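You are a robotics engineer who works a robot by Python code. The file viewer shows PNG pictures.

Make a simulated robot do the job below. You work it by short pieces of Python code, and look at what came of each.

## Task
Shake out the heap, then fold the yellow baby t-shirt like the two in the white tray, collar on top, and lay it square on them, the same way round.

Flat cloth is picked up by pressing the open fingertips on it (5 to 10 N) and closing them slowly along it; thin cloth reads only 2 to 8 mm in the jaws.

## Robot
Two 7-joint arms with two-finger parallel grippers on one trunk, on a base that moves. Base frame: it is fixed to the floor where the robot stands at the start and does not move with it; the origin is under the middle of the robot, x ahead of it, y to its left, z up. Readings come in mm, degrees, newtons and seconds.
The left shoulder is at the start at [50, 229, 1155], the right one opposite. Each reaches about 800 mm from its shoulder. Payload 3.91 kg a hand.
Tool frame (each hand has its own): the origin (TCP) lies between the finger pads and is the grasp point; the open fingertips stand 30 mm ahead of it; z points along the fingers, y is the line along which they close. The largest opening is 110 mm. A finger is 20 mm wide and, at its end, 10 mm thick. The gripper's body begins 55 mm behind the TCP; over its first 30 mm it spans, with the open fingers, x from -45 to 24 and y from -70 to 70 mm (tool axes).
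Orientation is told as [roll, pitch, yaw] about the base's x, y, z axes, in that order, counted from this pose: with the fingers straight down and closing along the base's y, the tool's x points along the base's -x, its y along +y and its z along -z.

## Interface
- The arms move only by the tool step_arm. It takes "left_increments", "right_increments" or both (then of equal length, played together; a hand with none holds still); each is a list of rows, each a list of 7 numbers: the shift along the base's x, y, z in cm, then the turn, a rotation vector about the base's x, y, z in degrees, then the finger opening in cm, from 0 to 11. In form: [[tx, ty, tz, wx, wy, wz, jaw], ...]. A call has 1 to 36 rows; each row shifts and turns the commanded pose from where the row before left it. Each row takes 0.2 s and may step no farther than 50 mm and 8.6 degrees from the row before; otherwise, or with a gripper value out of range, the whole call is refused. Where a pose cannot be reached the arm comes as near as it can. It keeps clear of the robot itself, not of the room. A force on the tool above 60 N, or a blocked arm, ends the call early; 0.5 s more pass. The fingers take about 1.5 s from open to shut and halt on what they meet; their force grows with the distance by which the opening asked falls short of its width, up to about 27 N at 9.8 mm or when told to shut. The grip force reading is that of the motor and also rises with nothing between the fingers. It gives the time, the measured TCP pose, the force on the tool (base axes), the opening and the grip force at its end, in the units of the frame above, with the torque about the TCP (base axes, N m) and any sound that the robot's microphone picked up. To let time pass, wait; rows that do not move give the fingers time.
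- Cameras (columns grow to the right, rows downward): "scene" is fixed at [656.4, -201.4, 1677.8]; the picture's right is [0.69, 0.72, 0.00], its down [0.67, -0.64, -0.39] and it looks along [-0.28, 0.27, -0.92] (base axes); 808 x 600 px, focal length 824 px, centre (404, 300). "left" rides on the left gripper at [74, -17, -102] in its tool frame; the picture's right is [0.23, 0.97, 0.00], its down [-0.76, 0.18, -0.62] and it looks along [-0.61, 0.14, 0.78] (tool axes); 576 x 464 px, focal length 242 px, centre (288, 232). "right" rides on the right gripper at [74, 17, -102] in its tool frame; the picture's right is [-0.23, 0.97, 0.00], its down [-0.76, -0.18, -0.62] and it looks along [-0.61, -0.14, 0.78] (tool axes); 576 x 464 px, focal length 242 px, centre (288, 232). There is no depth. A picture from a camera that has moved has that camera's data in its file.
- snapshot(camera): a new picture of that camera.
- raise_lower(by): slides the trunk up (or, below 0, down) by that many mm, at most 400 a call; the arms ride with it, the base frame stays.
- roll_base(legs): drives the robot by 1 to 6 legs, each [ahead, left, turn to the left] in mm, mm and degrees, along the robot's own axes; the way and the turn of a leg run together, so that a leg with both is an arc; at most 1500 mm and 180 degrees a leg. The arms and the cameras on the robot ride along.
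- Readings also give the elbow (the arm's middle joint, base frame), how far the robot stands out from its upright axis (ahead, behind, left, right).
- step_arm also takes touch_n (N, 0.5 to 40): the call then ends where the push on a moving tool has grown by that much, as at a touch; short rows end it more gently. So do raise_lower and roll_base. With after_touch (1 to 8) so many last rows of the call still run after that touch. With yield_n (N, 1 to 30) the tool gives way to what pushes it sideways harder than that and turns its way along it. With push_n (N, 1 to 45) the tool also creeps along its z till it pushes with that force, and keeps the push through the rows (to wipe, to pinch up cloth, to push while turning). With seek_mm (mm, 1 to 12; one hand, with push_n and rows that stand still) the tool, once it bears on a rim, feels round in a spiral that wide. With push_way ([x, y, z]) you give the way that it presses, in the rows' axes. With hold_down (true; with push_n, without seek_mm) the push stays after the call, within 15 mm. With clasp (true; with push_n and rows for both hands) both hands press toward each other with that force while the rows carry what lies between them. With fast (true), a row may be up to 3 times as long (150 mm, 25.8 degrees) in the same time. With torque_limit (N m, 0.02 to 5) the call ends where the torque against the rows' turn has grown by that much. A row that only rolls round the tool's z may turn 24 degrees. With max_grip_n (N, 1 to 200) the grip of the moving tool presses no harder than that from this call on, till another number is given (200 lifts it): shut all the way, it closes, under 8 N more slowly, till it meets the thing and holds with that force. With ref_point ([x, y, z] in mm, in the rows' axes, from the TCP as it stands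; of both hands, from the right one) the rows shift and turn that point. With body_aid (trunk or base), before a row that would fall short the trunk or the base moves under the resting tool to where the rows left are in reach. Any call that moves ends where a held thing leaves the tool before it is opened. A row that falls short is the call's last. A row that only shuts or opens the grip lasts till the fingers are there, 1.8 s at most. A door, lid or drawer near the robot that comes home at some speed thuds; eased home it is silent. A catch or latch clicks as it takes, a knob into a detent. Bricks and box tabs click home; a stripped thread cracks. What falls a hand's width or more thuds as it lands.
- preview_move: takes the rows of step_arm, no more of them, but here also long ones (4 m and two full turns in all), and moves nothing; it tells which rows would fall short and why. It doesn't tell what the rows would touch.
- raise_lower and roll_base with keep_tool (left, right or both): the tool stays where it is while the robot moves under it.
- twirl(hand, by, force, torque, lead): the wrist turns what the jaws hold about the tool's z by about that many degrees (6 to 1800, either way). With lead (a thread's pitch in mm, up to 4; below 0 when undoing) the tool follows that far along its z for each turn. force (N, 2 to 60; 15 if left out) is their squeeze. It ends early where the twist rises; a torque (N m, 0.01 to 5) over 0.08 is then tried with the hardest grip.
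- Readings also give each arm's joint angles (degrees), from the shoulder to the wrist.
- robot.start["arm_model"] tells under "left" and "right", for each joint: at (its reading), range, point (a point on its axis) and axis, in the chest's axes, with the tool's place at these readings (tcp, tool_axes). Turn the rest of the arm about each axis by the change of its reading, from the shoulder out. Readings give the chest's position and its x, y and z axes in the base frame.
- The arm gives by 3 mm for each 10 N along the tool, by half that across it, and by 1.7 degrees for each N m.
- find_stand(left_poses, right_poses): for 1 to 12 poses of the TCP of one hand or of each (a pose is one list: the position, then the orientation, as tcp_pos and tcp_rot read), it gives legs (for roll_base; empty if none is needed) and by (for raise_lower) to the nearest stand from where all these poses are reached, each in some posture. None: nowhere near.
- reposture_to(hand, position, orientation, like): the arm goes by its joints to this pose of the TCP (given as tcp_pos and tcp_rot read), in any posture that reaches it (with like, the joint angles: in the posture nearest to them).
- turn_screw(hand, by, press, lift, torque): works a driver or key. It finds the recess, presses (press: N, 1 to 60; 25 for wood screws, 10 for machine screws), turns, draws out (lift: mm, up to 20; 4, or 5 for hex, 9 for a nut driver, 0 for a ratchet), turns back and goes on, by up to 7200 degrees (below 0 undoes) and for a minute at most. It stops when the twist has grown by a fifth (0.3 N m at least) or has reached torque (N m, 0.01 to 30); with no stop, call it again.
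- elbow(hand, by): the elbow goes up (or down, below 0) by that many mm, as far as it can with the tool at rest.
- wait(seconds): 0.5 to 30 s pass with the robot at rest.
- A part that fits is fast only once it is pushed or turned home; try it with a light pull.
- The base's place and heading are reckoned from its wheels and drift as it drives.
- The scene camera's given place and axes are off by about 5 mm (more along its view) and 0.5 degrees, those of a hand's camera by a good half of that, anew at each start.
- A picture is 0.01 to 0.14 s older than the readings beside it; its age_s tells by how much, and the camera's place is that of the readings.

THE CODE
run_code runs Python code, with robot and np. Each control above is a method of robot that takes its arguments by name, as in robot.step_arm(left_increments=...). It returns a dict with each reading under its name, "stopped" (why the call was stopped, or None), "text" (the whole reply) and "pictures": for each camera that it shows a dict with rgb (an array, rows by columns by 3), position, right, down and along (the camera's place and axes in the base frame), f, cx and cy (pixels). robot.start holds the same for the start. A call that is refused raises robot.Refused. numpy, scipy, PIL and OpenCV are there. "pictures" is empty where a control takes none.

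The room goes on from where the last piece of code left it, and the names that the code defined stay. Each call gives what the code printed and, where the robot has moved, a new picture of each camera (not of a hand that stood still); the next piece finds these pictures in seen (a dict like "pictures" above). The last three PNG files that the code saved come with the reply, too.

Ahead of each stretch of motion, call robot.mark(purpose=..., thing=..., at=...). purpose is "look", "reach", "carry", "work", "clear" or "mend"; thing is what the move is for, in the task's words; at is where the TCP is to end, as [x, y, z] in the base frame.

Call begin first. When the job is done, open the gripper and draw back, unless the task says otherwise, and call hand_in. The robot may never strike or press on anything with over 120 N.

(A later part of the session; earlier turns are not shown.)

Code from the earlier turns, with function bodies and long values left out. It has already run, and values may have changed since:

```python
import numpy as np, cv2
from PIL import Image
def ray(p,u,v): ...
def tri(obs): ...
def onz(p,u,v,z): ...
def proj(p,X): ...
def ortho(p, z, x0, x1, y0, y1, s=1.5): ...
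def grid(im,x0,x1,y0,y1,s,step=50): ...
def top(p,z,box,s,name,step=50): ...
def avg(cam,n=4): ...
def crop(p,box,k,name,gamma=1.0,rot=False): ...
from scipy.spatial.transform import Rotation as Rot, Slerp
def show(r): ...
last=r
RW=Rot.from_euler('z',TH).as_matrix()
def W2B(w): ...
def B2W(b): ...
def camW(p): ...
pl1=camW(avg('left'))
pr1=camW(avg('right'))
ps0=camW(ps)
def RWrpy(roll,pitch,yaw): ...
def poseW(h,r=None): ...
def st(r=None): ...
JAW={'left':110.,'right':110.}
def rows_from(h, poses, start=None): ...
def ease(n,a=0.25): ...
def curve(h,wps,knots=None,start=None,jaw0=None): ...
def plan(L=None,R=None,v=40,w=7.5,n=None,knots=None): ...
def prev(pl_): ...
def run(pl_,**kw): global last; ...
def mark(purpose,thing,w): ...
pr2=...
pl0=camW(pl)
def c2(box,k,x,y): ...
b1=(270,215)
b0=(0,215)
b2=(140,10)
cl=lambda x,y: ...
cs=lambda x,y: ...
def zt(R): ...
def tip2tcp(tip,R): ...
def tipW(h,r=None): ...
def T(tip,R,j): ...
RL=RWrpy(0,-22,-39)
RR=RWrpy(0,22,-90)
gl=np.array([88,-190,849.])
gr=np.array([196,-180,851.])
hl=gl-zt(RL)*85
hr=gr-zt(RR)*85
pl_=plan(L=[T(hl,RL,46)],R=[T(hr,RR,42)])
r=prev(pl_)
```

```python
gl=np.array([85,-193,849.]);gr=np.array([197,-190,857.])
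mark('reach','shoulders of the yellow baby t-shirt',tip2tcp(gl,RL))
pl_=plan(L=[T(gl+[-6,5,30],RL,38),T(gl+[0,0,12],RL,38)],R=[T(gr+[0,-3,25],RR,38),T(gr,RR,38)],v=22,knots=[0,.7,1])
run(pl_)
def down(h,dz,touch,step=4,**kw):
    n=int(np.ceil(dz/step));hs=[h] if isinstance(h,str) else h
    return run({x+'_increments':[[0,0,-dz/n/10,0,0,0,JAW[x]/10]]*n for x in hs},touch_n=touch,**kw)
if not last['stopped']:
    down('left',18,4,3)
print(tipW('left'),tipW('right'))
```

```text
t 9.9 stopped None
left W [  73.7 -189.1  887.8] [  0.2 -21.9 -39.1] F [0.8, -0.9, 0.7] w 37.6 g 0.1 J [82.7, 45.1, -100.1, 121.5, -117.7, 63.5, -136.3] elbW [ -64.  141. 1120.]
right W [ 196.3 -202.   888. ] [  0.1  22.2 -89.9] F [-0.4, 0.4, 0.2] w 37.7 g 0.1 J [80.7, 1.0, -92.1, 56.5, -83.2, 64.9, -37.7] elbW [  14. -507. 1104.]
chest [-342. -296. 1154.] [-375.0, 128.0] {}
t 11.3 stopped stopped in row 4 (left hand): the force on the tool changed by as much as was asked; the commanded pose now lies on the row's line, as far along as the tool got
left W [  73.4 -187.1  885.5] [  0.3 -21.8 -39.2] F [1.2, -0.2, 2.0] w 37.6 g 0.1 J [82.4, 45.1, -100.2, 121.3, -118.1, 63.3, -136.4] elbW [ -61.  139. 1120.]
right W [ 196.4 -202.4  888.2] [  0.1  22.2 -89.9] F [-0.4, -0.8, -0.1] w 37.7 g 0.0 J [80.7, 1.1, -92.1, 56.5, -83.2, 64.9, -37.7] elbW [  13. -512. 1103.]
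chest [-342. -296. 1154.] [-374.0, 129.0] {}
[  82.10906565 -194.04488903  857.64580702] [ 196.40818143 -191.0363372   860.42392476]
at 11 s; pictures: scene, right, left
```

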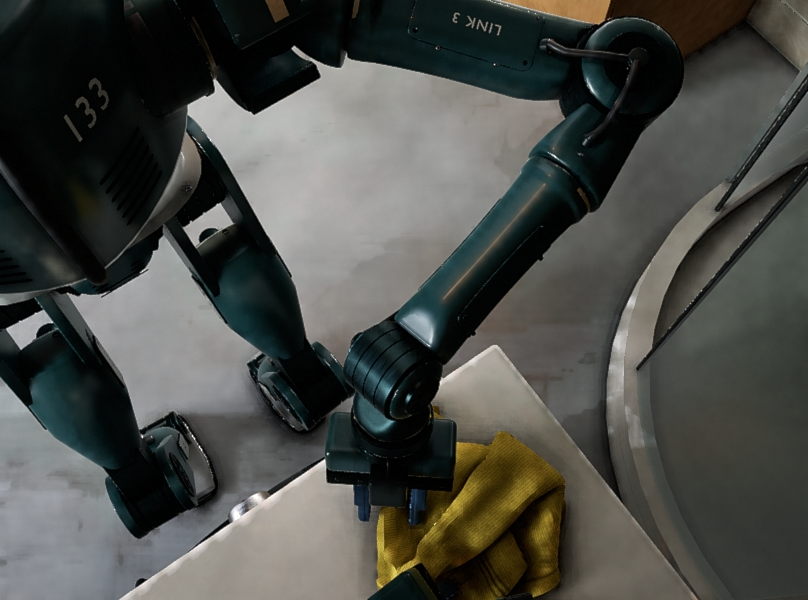

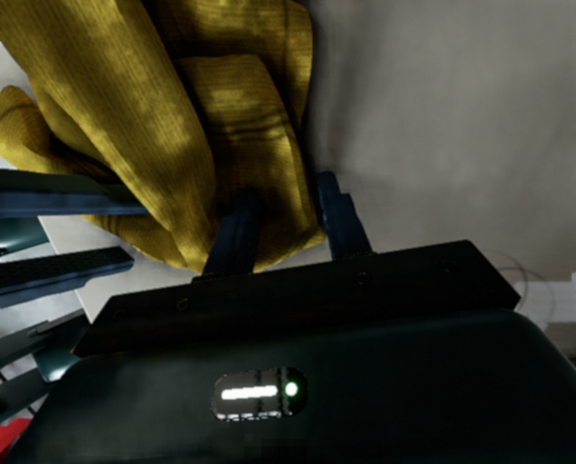

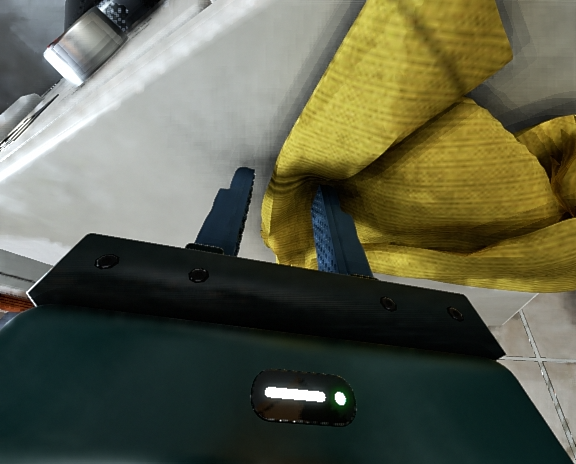

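```python
def pinch(h,push=6,n=6,shift=(0,0,0)):
    hs=[h] if isinstance(h,str) else h
    d=RW@np.array(shift,float)/10/n
    pl_={x+'_increments':[[0,0,0,0,0,0,JAW[x]/10]]+[[*map(float,d),0,0,0,float(JAW[x]/10*(1-(i+1)/n))] for i in range(n)]+[[0,0,0,0,0,0,0]] for x in hs}
    return run(pl_,**({'push_n':push} if push else {}))
mark('work','pinch the shoulders of the yellow baby t-shirt',poseW('left')[0])
pinch('left',6)
mark('work','pinch the shoulders of the yellow baby t-shirt',poseW('right')[0]+[4,0,-2])
run({'right_increments':[[*(RW@np.array([.1,0,-.2])),0,0,0,3.2]]+[[*(RW@np.array([.08,0,0])),0,0,0,j] for j in (2.4,1.6,.8,0)]+[[0,0,0,0,0,0,0]]*2})
print(tipW('left'),tipW('right'))
```

```text
t 18.8 stopped None
left W [  75.2 -187.3  886.3] [  0.6 -22.2 -39.6] F [0.2, 0.9, 6.3] w 6.9 g 3.0 J [82.2, 45.2, -100.2, 121.3, -118.8, 62.9, -136.7] elbW [ -64.  141. 1117.]
right W [ 196.3 -202.3  888.5] [  0.1  22.2 -89.9] F [0.9, 0.8, -0.5] w 37.7 g 0.0 J [80.7, 1.1, -92.1, 56.5, -83.2, 64.9, -37.7] elbW [  13. -512. 1103.]
chest [-343. -296. 1154.] [-374.0, 129.0] {}
t 21.4 stopped None
left W [  75.2 -187.3  886.3] [  0.6 -22.2 -39.6] F [0.3, 1.6, 6.6] w 6.9 g 3.3 J [82.2, 45.2, -100.2, 121.3, -118.8, 62.9, -136.7] elbW [ -64.  141. 1117.]
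right W [ 201.9 -202.6  886.9] [  0.2  22.2 -89.9] F [-0.2, 0.9, 0.4] w 2.0 g 19.4 J [80.4, 0.5, -91.9, 54.8, -83.0, 65.0, -38.9] elbW [  14. -506. 1103.]
chest [-343. -296. 1154.] [-374.0, 129.0] {}
[  84.16598805 -194.32040234  858.52540544] [ 201.96613608 -191.27800868  859.12405168]
at 22 s; pictures: scene, right, left
```

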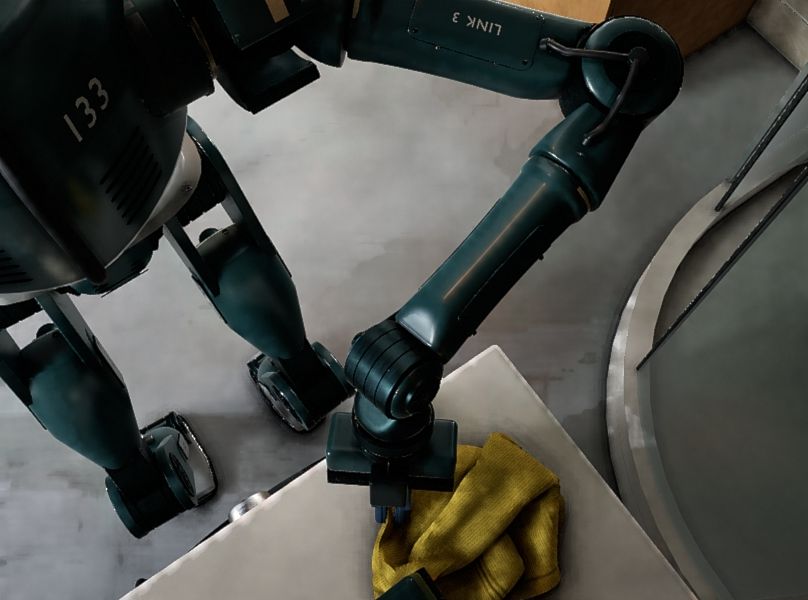

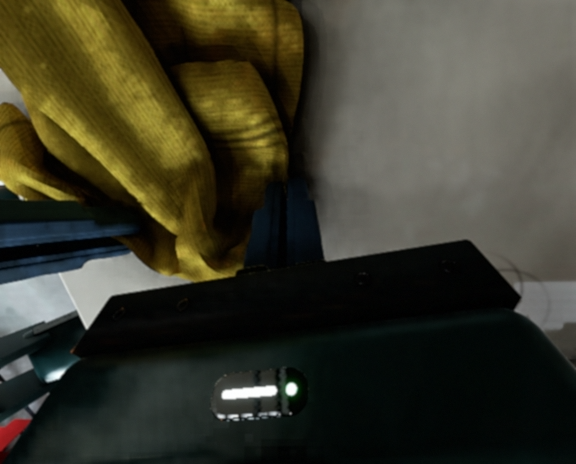

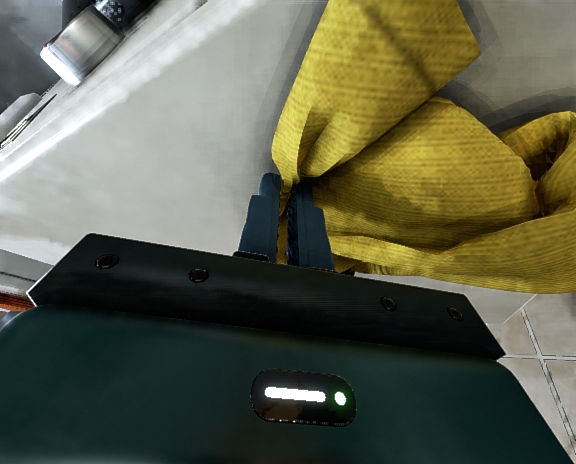

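```python
print(last['text'])
pr4=camW(avg('right'));crop(pr4,(200,110,380,290),6,'a.png',0.5,rot=True)
```

```text
time_s: 21.4
left_tcp_pos: [556.0, -123.8, 886.3]
left_tcp_rot: [0.6, -22.2, -48.6]
left_ft_force: [0.3, 1.6, 6.6]
left_mean force: [0.48, 0.71, 6.31]
left_wrist_torque: [0.05, -0.08, -0.01]
left_width: 6.9
left_grip_force: 3.3
left_joint angles: [82.2, 45.2, -100.2, 121.3, -118.8, 62.9, -136.7]
left_elbow: [470.0, 221.8, 1116.7]
right_tcp_pos: [678.7, -158.7, 886.9]
right_tcp_rot: [0.2, 22.2, -98.9]
right_ft_force: [-0.2, 0.9, 0.4]
right_mean force: [-0.03, -0.08, 0.47]
right_wrist_torque: [0.04, -0.01, 0.01]
right_width: 2.0
right_grip_force: 19.4
right_joint angles: [80.4, 0.5, -91.9, 54.8, -83.0, 65.0, -38.9]
right_elbow: [446.1, -429.0, 1102.6]
right joints allow a turn about the tool's z of: [210.0, -130.0]
trunk travel left (down, up): [-374.0, 129.0]
robot x, y, heading: [124.5, -163.5, -8.7]
stands out: [599.0, 295.0, 498.0, 295.0]
chest position: [126.3, -165.8, 1153.8]
chest axes: [[0.988, -0.1542, 0.0004], [0.1542, 0.988, 0.0], [-0.0004, 0.0001, 1.0]]
at 22 s; pictures: a.png
```

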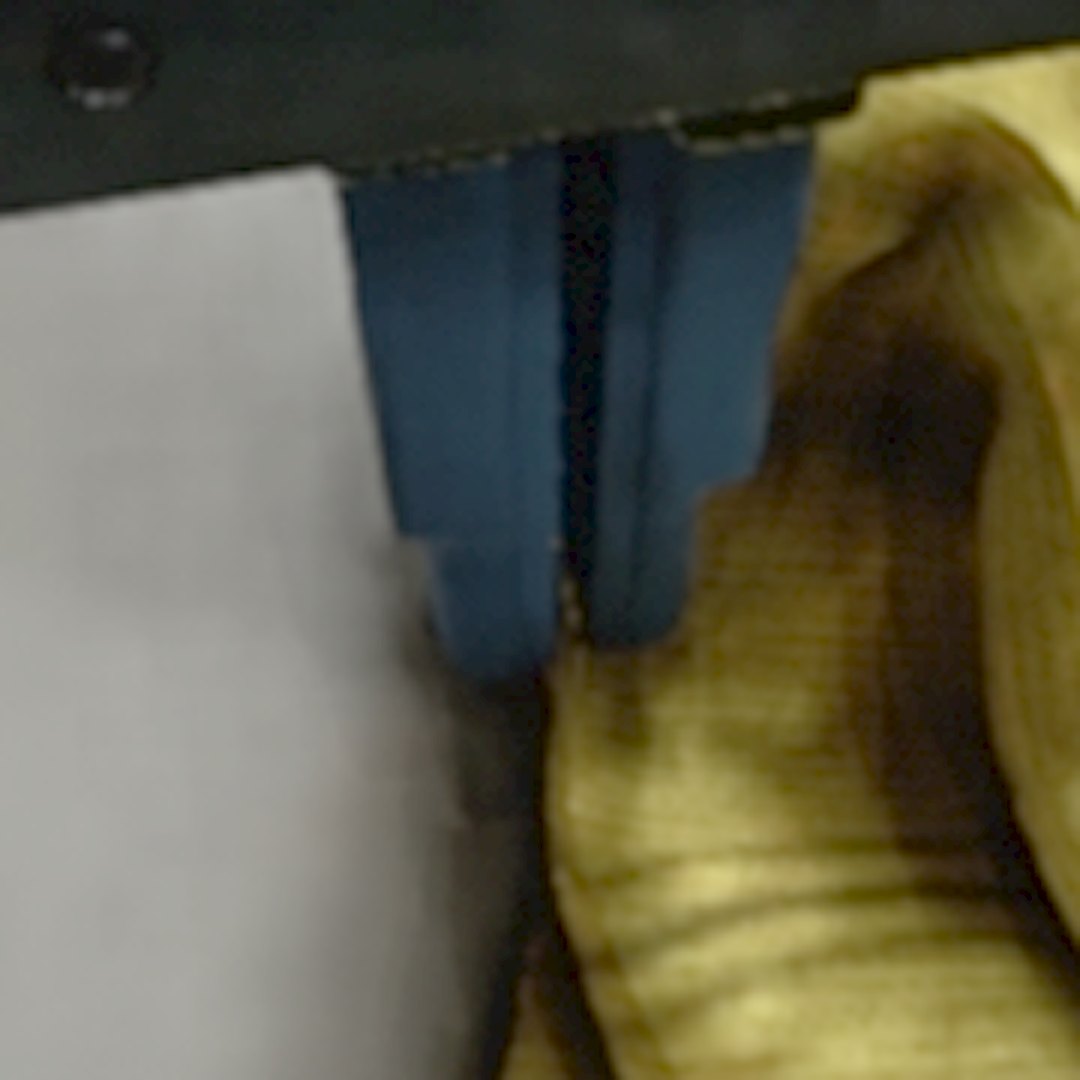

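```python
def Rh(yaw,pitch=0,fwd=0,side=0):
    # fwd: fingers lean toward +a ; side: fingers lean toward +b
    return Rot.from_euler('x',side,degrees=True)*Rot.from_euler('y',-fwd,degrees=True)*RWrpy(0,pitch,yaw)
L1=T([100,-172,965],Rh(-48,-22,3),0);R1=T([212,-252,965],Rh(-140,12,5),0)
L2=T([150,-128,1090],Rh(-60,-22,15),0);R2=T([205,-287,1090],Rh(-200,0,15),0)
L3=T([180,-108,1205],Rh(-70,-25,30),0);R3=T([180,-288,1205],Rh(-250,-10,30),0)
L0=T(tipW('left')+[0,0,25],poseW('left')[1],0);R0_=T(tipW('right')+[2,-6,25],Rh(-95,22),0)
pl_=plan(L=[L0,L1,L2,L3],R=[R0_,R1,R2,R3],knots=[0,.08,.38,.7,1],w=8.3)
prev(pl_)
```

```text
27 rows: left hand would fall short: row 16, 17, 18, 19, 20, 21, 22, 23, 24, 25, 26 (row 16: joint 7 at its end (1 is at the shoulder); short by 14.0 mm and 2.0 degrees; another posture of the arm reaches the last pose; with body_aid the robot looks for a place from which the rows are in reach)
at 22 s; pictures: scene
```

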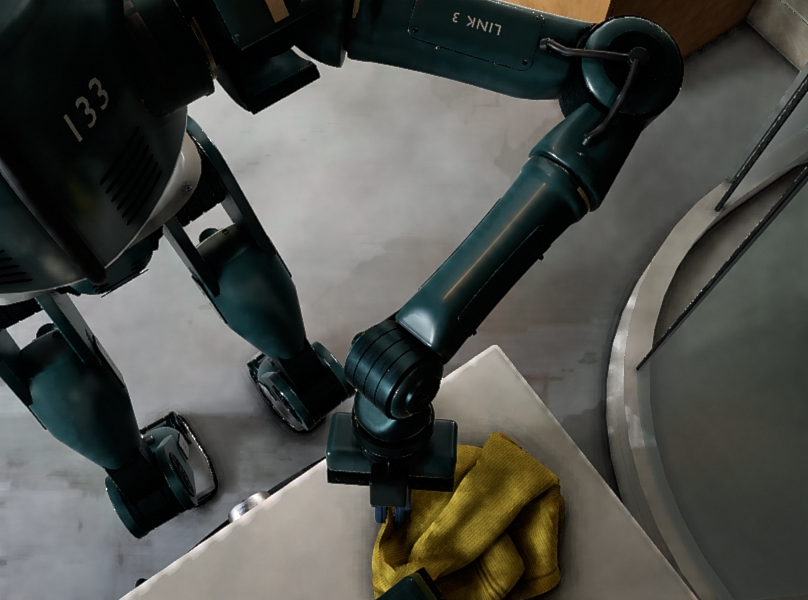

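```python
def longrows(h,wps,n=4):
    # rough straight segments for preview only
    p0,Rp=poseW(h);ps=[]
    for p,R,j in wps:
        sl=Slerp([0,1],Rot.concatenate([Rp,R]))
        for i in range(1,n+1): ps.append((p0+(np.array(p)-p0)*i/n,sl(i/n),j))
        p0,Rp=np.array(p,float),R
    return rows_from(h,ps)
def pv(L=None,R=None,n=4):
    d={}
    if L: d['left_increments']=longrows('left',L,n)
    if R: d['right_increments']=longrows('right',R,n)
    return robot.preview_move(**d)['text'][:330]
for yl in(-55,-45,-35):
  for fw in (20,40):
    print(yl,fw,pv(L=[L1,T([150,-128,1090],Rh(max(yl,-48),-22,fw/2),0),T([180,-108,1205],Rh(yl,-25,fw),0),T([370,-108,1195],Rh(yl+10,-25,fw+10),0),T([200,-108,1080],Rh(yl,-25,fw),0),T([25,-108,865],Rh(-65,-25,25),0)]))
for yr in(-250,-230,-210):
    print(yr,pv(R=[R1,R2,T([180,-288,1205],Rh(yr,-10,30),0),T([370,-288,1195],Rh(yr,-10,45),0),T([200,-288,1080],Rh(yr,-10,35),0),T([25,-288,865],Rh(yr,-10,25),0)]))
```

```text
-55 20 left hand would fall short: row 9, 10, 11, 12, 13, 14, 15, 16, 17, 18, 19, 20, 21, 22 (row 9: joint 7 at its end (1 is at the shoulder); short by 4.0 mm and 1.0 degrees; another posture of the arm reaches the last pose; with body_aid the robot looks for a place from which the rows are in reach)
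-55 40 left hand would fall short: row 11, 12, 13 (row 11: joint 7 at its end (1 is at the shoulder); short by 7.0 mm and 1.0 degrees; another posture of the arm reaches the last pose; with body_aid the robot looks for a place from which the rows are in reach)
-45 20 left hand would fall short: row 12, 13, 14, 15, 16, 17 (row 12: joint 7 at its end (1 is at the shoulder); short by 9.0 mm and 1.0 degrees; another posture of the arm reaches the last pose; with body_aid the robot looks for a place from which the rows are in reach)
-45 40 every row is in reach
-35 20 every row is in reach
-35 40 every row is in reach
-250 every row is in reach
-230 every row is in reach
-210 right hand would fall short: row 16 (row 16: the arm is stretched; short by 7.0 mm and 0.0 degrees; another posture of the arm reaches the last pose; with body_aid the robot looks for a place from which the rows are in reach)
at 22 s; pictures: scene
```

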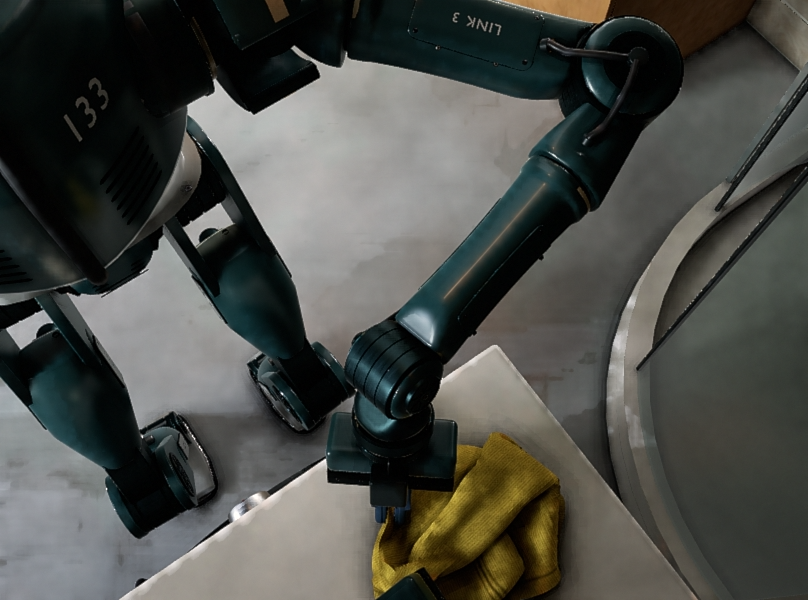

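```python
L1=T([105,-168,985],Rh(-45,-22,6),0);R1=T([212,-257,985],Rh(-150,10,6),0)
pl_=plan(L=[L0,L1],R=[R0_,R1],knots=[0,.2,1],w=8.3)
for k in pl_: pl_[k]=[[0,0,0,0,0,0,0]]*2+pl_[k]
r=prev(pl_)
if 'every row' in r['text']:
    mark('work','lift the yellow baby t-shirt out of its heap',L1[0])
    run(pl_)
```

```text
12 rows: every row is in reach
t 24.4 stopped None
left W [  91.4 -162.1 1008.9] [  4.4 -26.2 -46.4] F [-0.1, 0.4, -0.7] w 3.4 g 26.9 J [94.8, 52.4, -90.4, 124.3, -101.6, 69.7, -150.9] elbW [ -92.  167. 1172.]
right W [ 202.7 -257.7 1015.3] [   3.3   15.2 -149. ] F [0.7, -0.3, -0.2] w 2.1 g 18.7 J [100.1, 6.7, -96.7, 73.3, -90.5, 77.3, 36.9] elbW [  17. -539. 1205.]
chest [-342. -296. 1154.] [-374.0, 129.0] {}
at 24 s; pictures: scene, right, left
```

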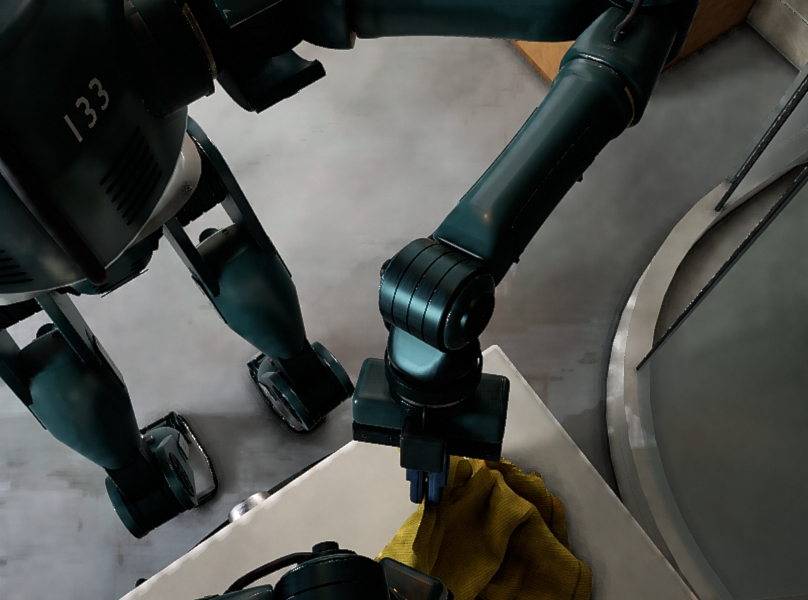

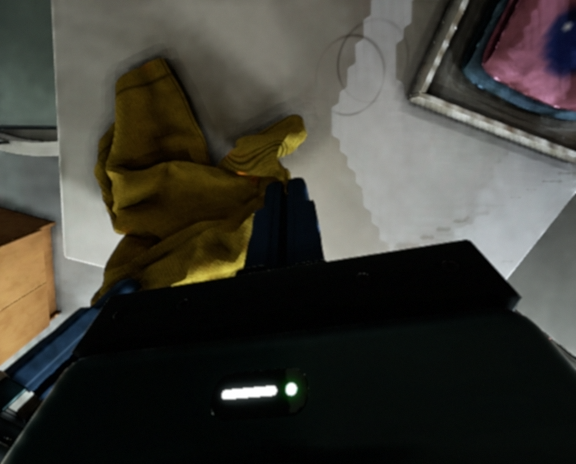

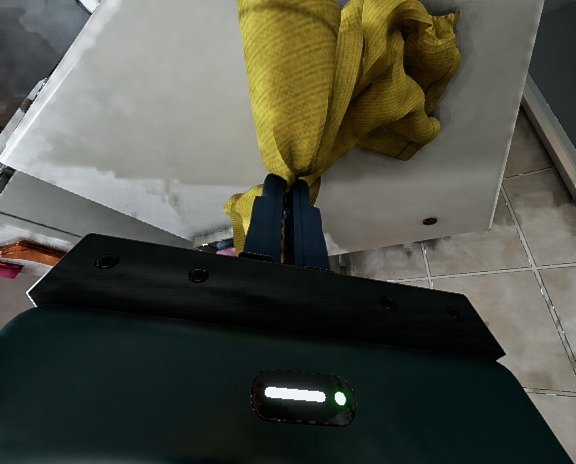

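```python
L2=T([150,-128,1100],Rh(-48,-22,22),0);R2=T([205,-282,1100],Rh(-200,0,18),0)
L3=T([180,-108,1215],Rh(-47,-25,38),0);R3=T([180,-283,1215],Rh(-245,-10,32),0)
pl_=plan(L=[L2,L3],R=[R2,R3],knots=[0,.5,1],w=8.4)
r=prev(pl_)
if 'every row' in r['text']:
    mark('work','lift the yellow baby t-shirt out of its heap',L3[0])
    run(pl_)
    print(np.linalg.norm(tipW('left')-tipW('right')))
```

```text
15 rows: every row is in reach
t 28.8 stopped None
left W [ 158.1  -96.4 1229.9] [ 39.6 -45.  -71.4] F [0.3, -2.1, -0.3] w 3.4 g 27.0 J [110.8, 61.1, -78.2, 116.9, -101.7, 66.1, -172.2] elbW [-137.  199. 1217.]
right W [ 167.1 -287.6 1239.9] [-29.2   4.1 116.4] F [-0.2, 1.6, -0.4] w 2.1 g 18.6 J [122.2, 14.9, -87.2, 80.3, -82.9, 86.1, 130.7] elbW [ -32. -586. 1317.]
chest [-342. -295. 1154.] [-374.0, 129.0] {}
176.92154617856812
at 29 s; pictures: scene, right, left
```

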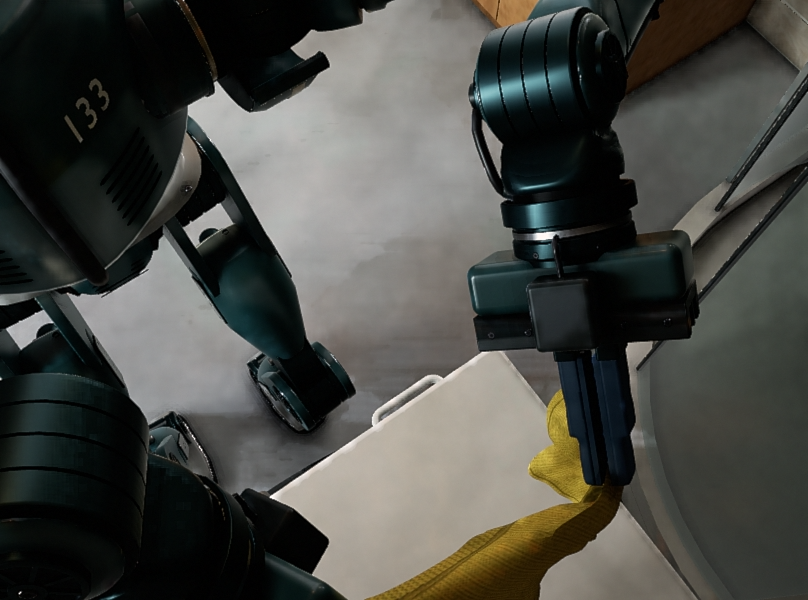

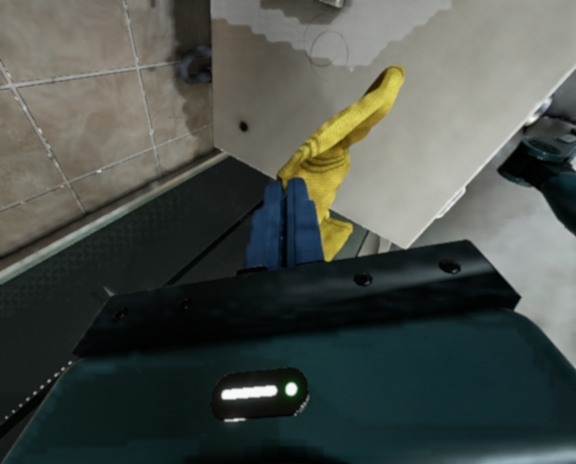

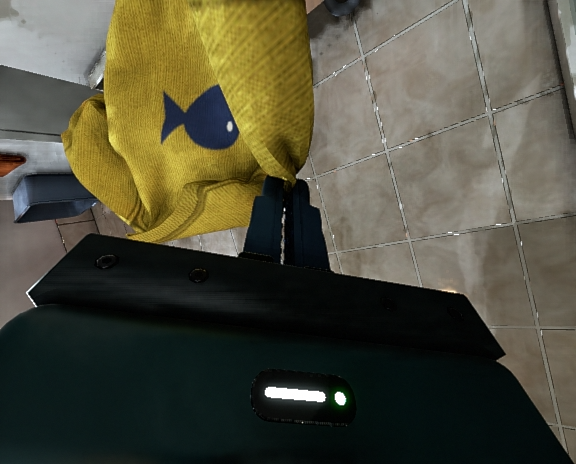

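```python
def rel(dW,wW=(0,0,0),j=0): return [*map(float,RW@np.array(dW,float)/10),*map(float,RW@np.array(wW,float)),j/10]
Z=[0,0,0,0,0,0,0]
ax=-zt(poseW('left')[1])*7   # ease the left wrist off its end
Ls=[rel([20,-2,85],ax),Z,rel([-30,0,-100]),Z,rel([30,0,100]),Z,rel([-20,0,-90]),Z,Z]
Rs=[rel([20,2,85]),Z,rel([-30,0,-100]),Z,rel([30,0,100]),Z,rel([-20,0,-90]),Z,Z]
pl_={'left_increments':Ls,'right_increments':Rs}
r=prev(pl_)
if 'every row' in r['text']:
    mark('work','shake out the yellow baby t-shirt',poseW('left')[0])
    run(pl_,fast=True)
    print(tipW('left'),tipW('right'))
```

```text
9 rows: every row is in reach
t 32.4 stopped None
left W [ 154.8 -103.1 1229.8] [ 33.6 -49.1 -62.9] F [0.1, -1.0, -0.1] w 3.4 g 26.9 J [119.7, 61.1, -88.6, 117.9, -100.6, 62.3, -162.4] elbW [-148.  195. 1240.]
right W [ 163.3 -289.7 1233.7] [-29.1   4.1 116.4] F [0.6, 1.8, -0.3] w 2.1 g 18.6 J [121.5, 15.7, -86.9, 82.4, -83.6, 86.0, 131.9] elbW [ -34. -588. 1315.]
chest [-342. -295. 1154.] [-374.0, 129.0] {}
[ 178.22511147 -112.39786624 1213.43957407] [ 177.23428373 -284.90752332 1207.55391849]
at 32 s; pictures: scene, right, left
```

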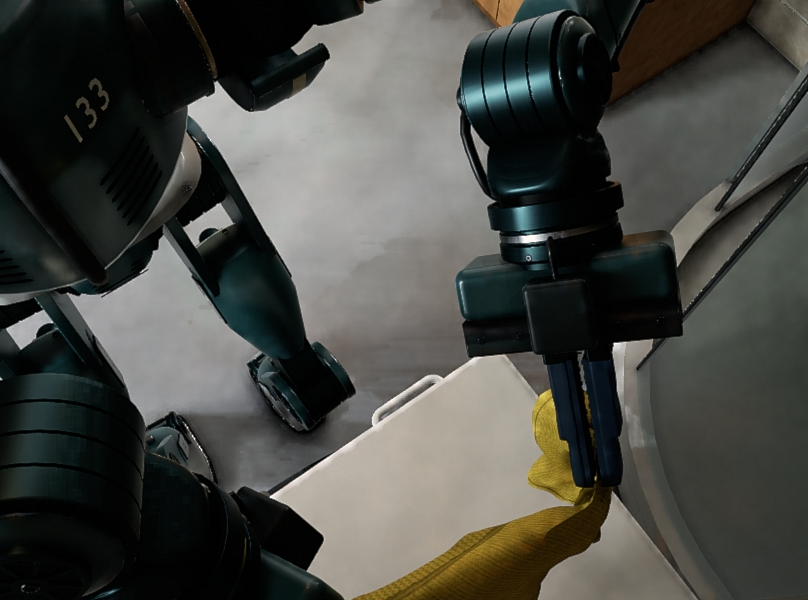

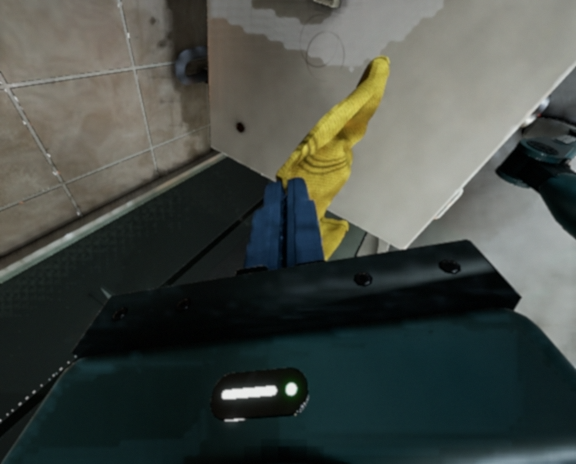

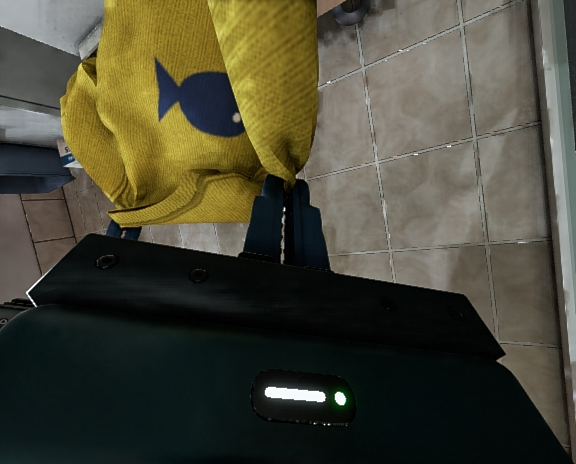

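```python
bl,br=-109,-283
def both(a,z,yl,yr,fw,dl=0):
    return T([a,bl,z+dl],Rh(yl,-25,fw),0),T([a,br,z],Rh(yr,-12,fw),0)
W_=[both(300,1212,-38,-245,44),both(395,1192,-36,-245,50),both(335,1135,-42,-247,47),both(195,1035,-55,-252,42),both(75,940,-72,-258,40),both(32,872,-78,-262,40)]
Pm=np.array([tipW('right')]+[w[1][0] for w in W_]);d=np.linalg.norm(np.diff(Pm,axis=0),axis=1);d[1]*=1.3;d[2]*=1.2;kn=np.r_[0,np.cumsum(d)]/d.sum()
pl_=plan(L=[w[0] for w in W_],R=[w[1] for w in W_],knots=kn,v=42)
prev(pl_)
```

```text
22 rows: left hand would fall short: row 21, 22 (row 21: joint 4, 5, 7 at its end (1 is at the shoulder); short by 11.0 mm and 1.0 degrees; another posture of the arm reaches the last pose; with body_aid the robot looks for a place from which the rows are in reach)
at 35 s; pictures: scene
```

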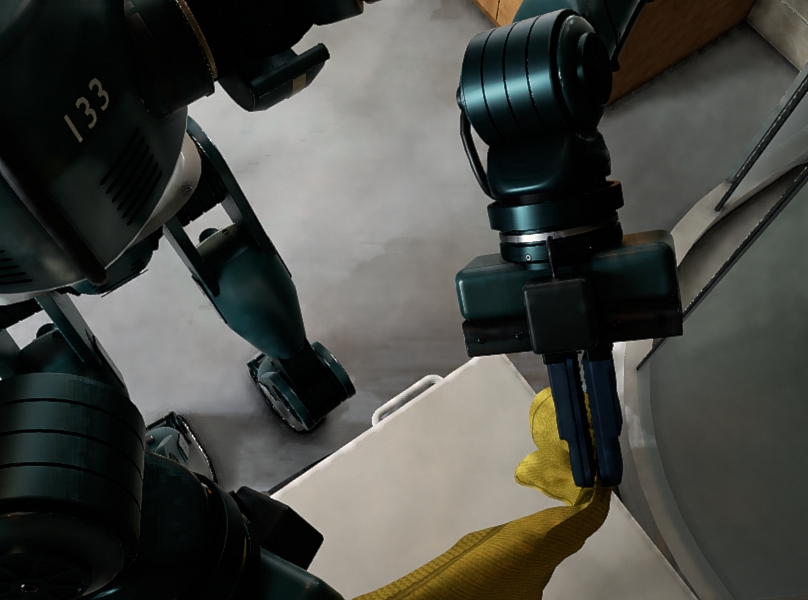

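```python
def both(a,z,yl,yr,fw,pl=-25):
    return T([a,bl,z],Rh(yl,pl,fw),0),T([a,br,z],Rh(yr,-12,fw),0)
for yl,fw,pp in [(-78,30,-15),(-72,30,-15),(-72,30,-25),(-66,30,-20),(-70,22,-20)]:
    W_=[both(300,1212,-38,-245,44),both(395,1192,-36,-245,50),both(335,1135,-42,-247,47),both(195,1035,-55,-252,40),both(75,940,yl+4,-258,fw+3,pp),both(32,872,yl,-262,fw,pp)]
    pl_=plan(L=[w[0] for w in W_],R=[w[1] for w in W_],knots=kn,v=42)
    print(yl,fw,pp);prev(pl_)
```

```text
-78 30 -15
22 rows: every row is in reach
-72 30 -15
22 rows: every row is in reach
-72 30 -25
22 rows: every row is in reach
-66 30 -20
22 rows: every row is in reach
-70 22 -20
22 rows: every row is in reach
at 35 s; pictures: scene
```

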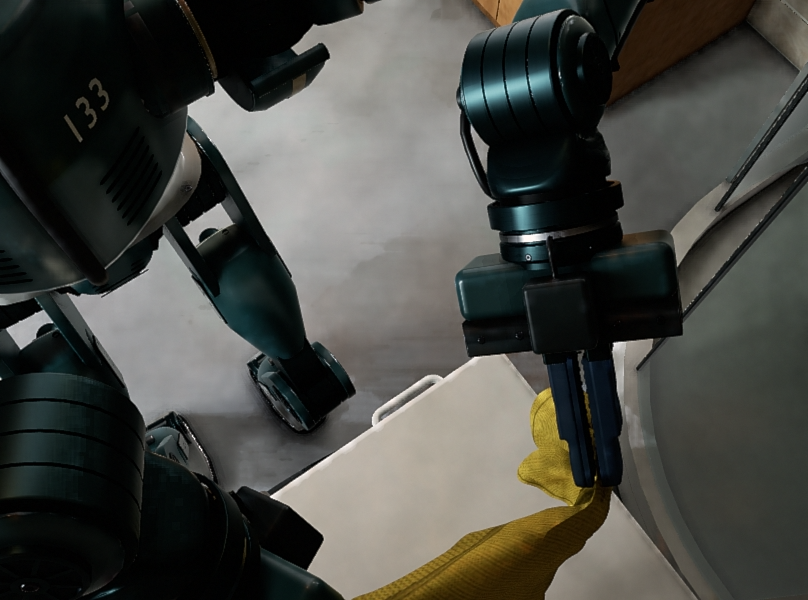

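```python
yl,fw,pp=-78,30,-15
W_=[both(300,1212,-38,-245,44),both(395,1192,-36,-245,50),both(335,1135,-42,-247,47),both(195,1035,-55,-252,40),
    (T([88,bl,938],Rh(yl+4,pp,fw+3),0),T([75,br,942],Rh(-258,-12,fw+3),0)),(T([46,bl,870],Rh(yl,pp,fw),0),T([29,br,872],Rh(-262,-12,fw),0))]
pl_=plan(L=[w[0] for w in W_],R=[w[1] for w in W_],knots=kn,v=42)
r=prev(pl_)
if 'every row' in r['text']:
    mark('work','lay the yellow baby t-shirt out flat, face down',W_[-1][0][0])
    run(pl_)
    print(tipW('left'),tipW('right'))
```

```text
22 rows: every row is in reach
t 40.3 stopped None
left W [ 33.3 -96.8 889.5] [ 31.5 -19.3 -87.4] F [-0.5, -0.7, 0.3] w 3.6 g 27.5 J [94.9, 68.2, -124.5, 139.1, -147.9, 49.4, -168.9] elbW [-162.  215. 1155.]
right W [  18.3 -286.3  900.1] [-30.1  -6.5 102.9] F [0.2, 1.4, 0.2] w 2.1 g 19.0 J [56.5, 21.0, -80.5, 126.2, -147.3, 95.5, 172.4] elbW [ -42. -618.  993.]
chest [-342. -297. 1156.] [-374.0, 129.0] {}
[  49.29301047 -104.52462409  865.35832205] [  32.31606111 -280.03773783  874.31229693]
at 40 s; pictures: scene, right, left
```

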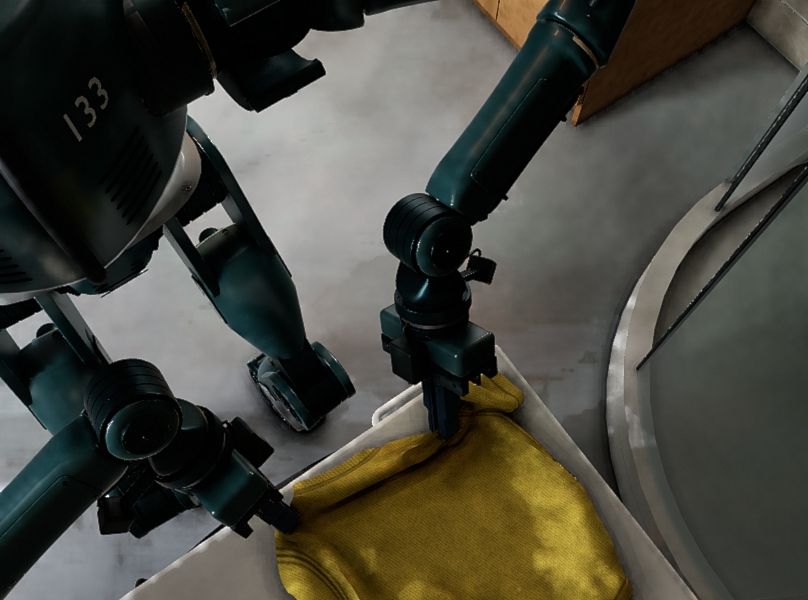

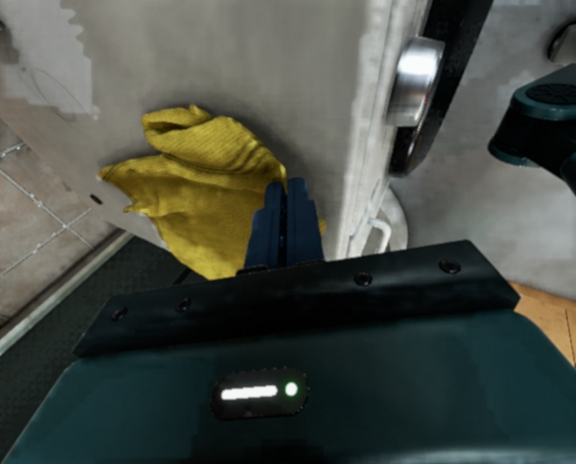

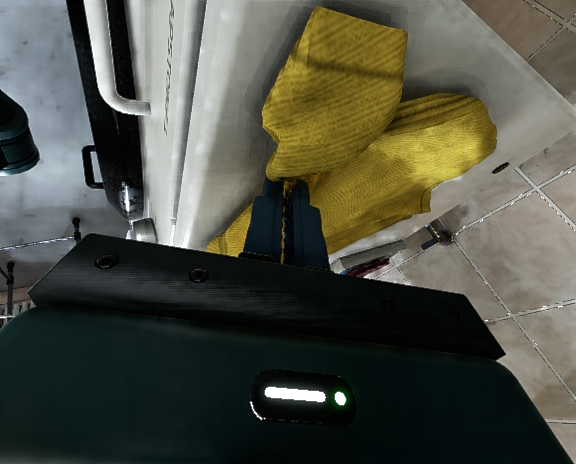

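```python
ZT=851
ps5=camW(avg('scene'));pl5=camW(avg('left'));pr5=camW(avg('right'))
box=(-50,420,-450,30)
top(ps5,ZT+5,box,2,'a.png');top(pr5,ZT+5,box,2,'b.png');top(pl5,ZT+5,box,2,'c.png')
```

```text
at 40 s; pictures: a.png, b.png, c.png
```

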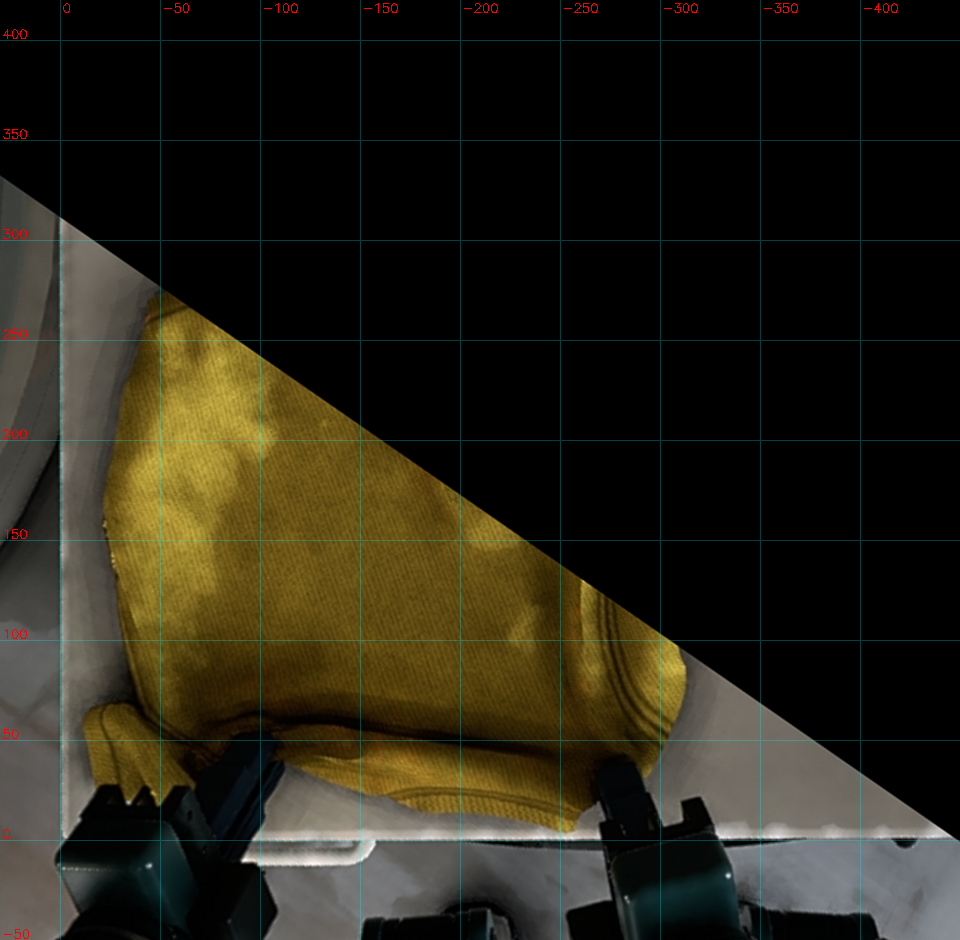

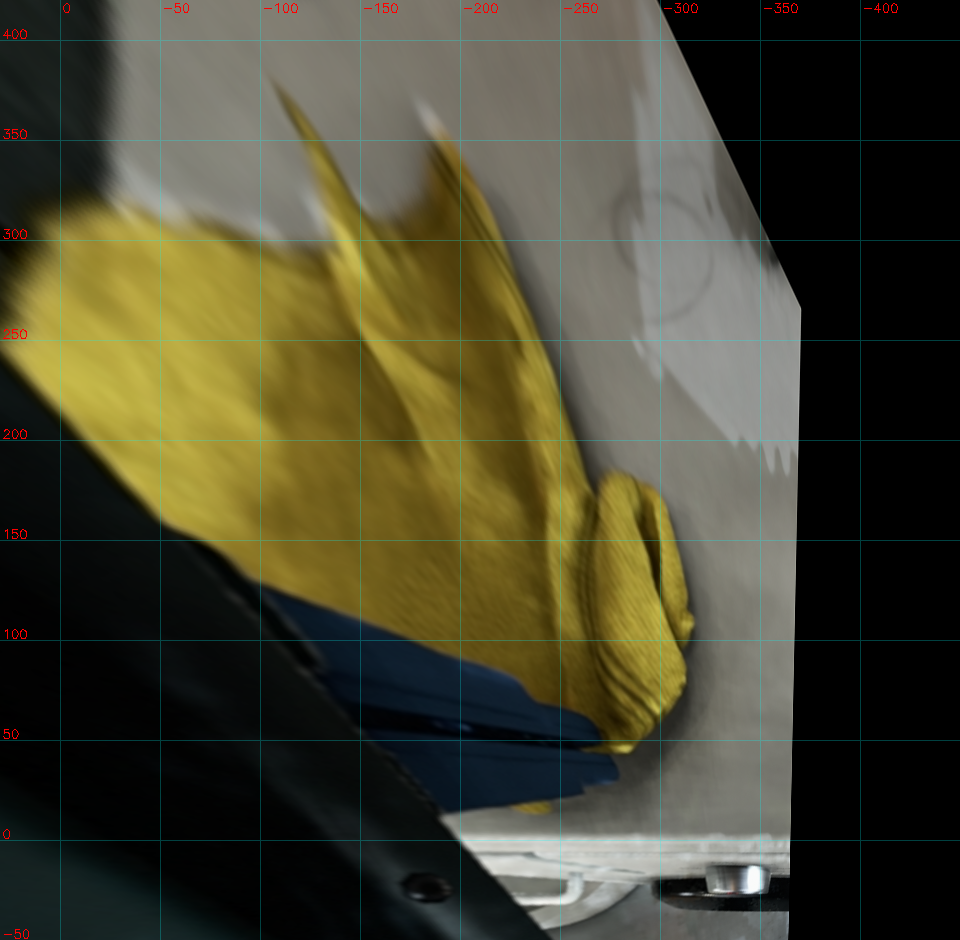

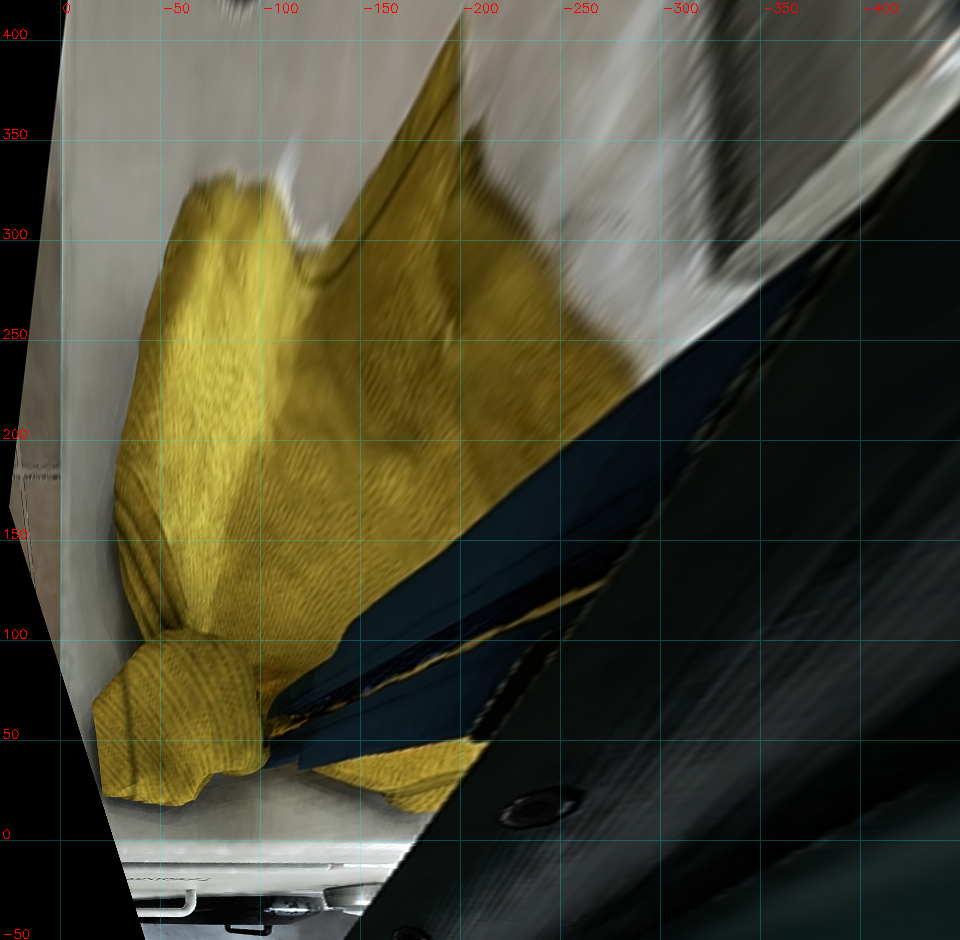

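```python
crop(pr5,(85,90,335,290),5,'a.png',0.7,rot=True);crop(pl5,(195,0,510,270),4,'b.png',0.8,rot=True);crop(ps5,(260,360,650,600),3.5,'c.png',0.65)
```

```text
at 40 s; pictures: a.png, b.png, c.png
```

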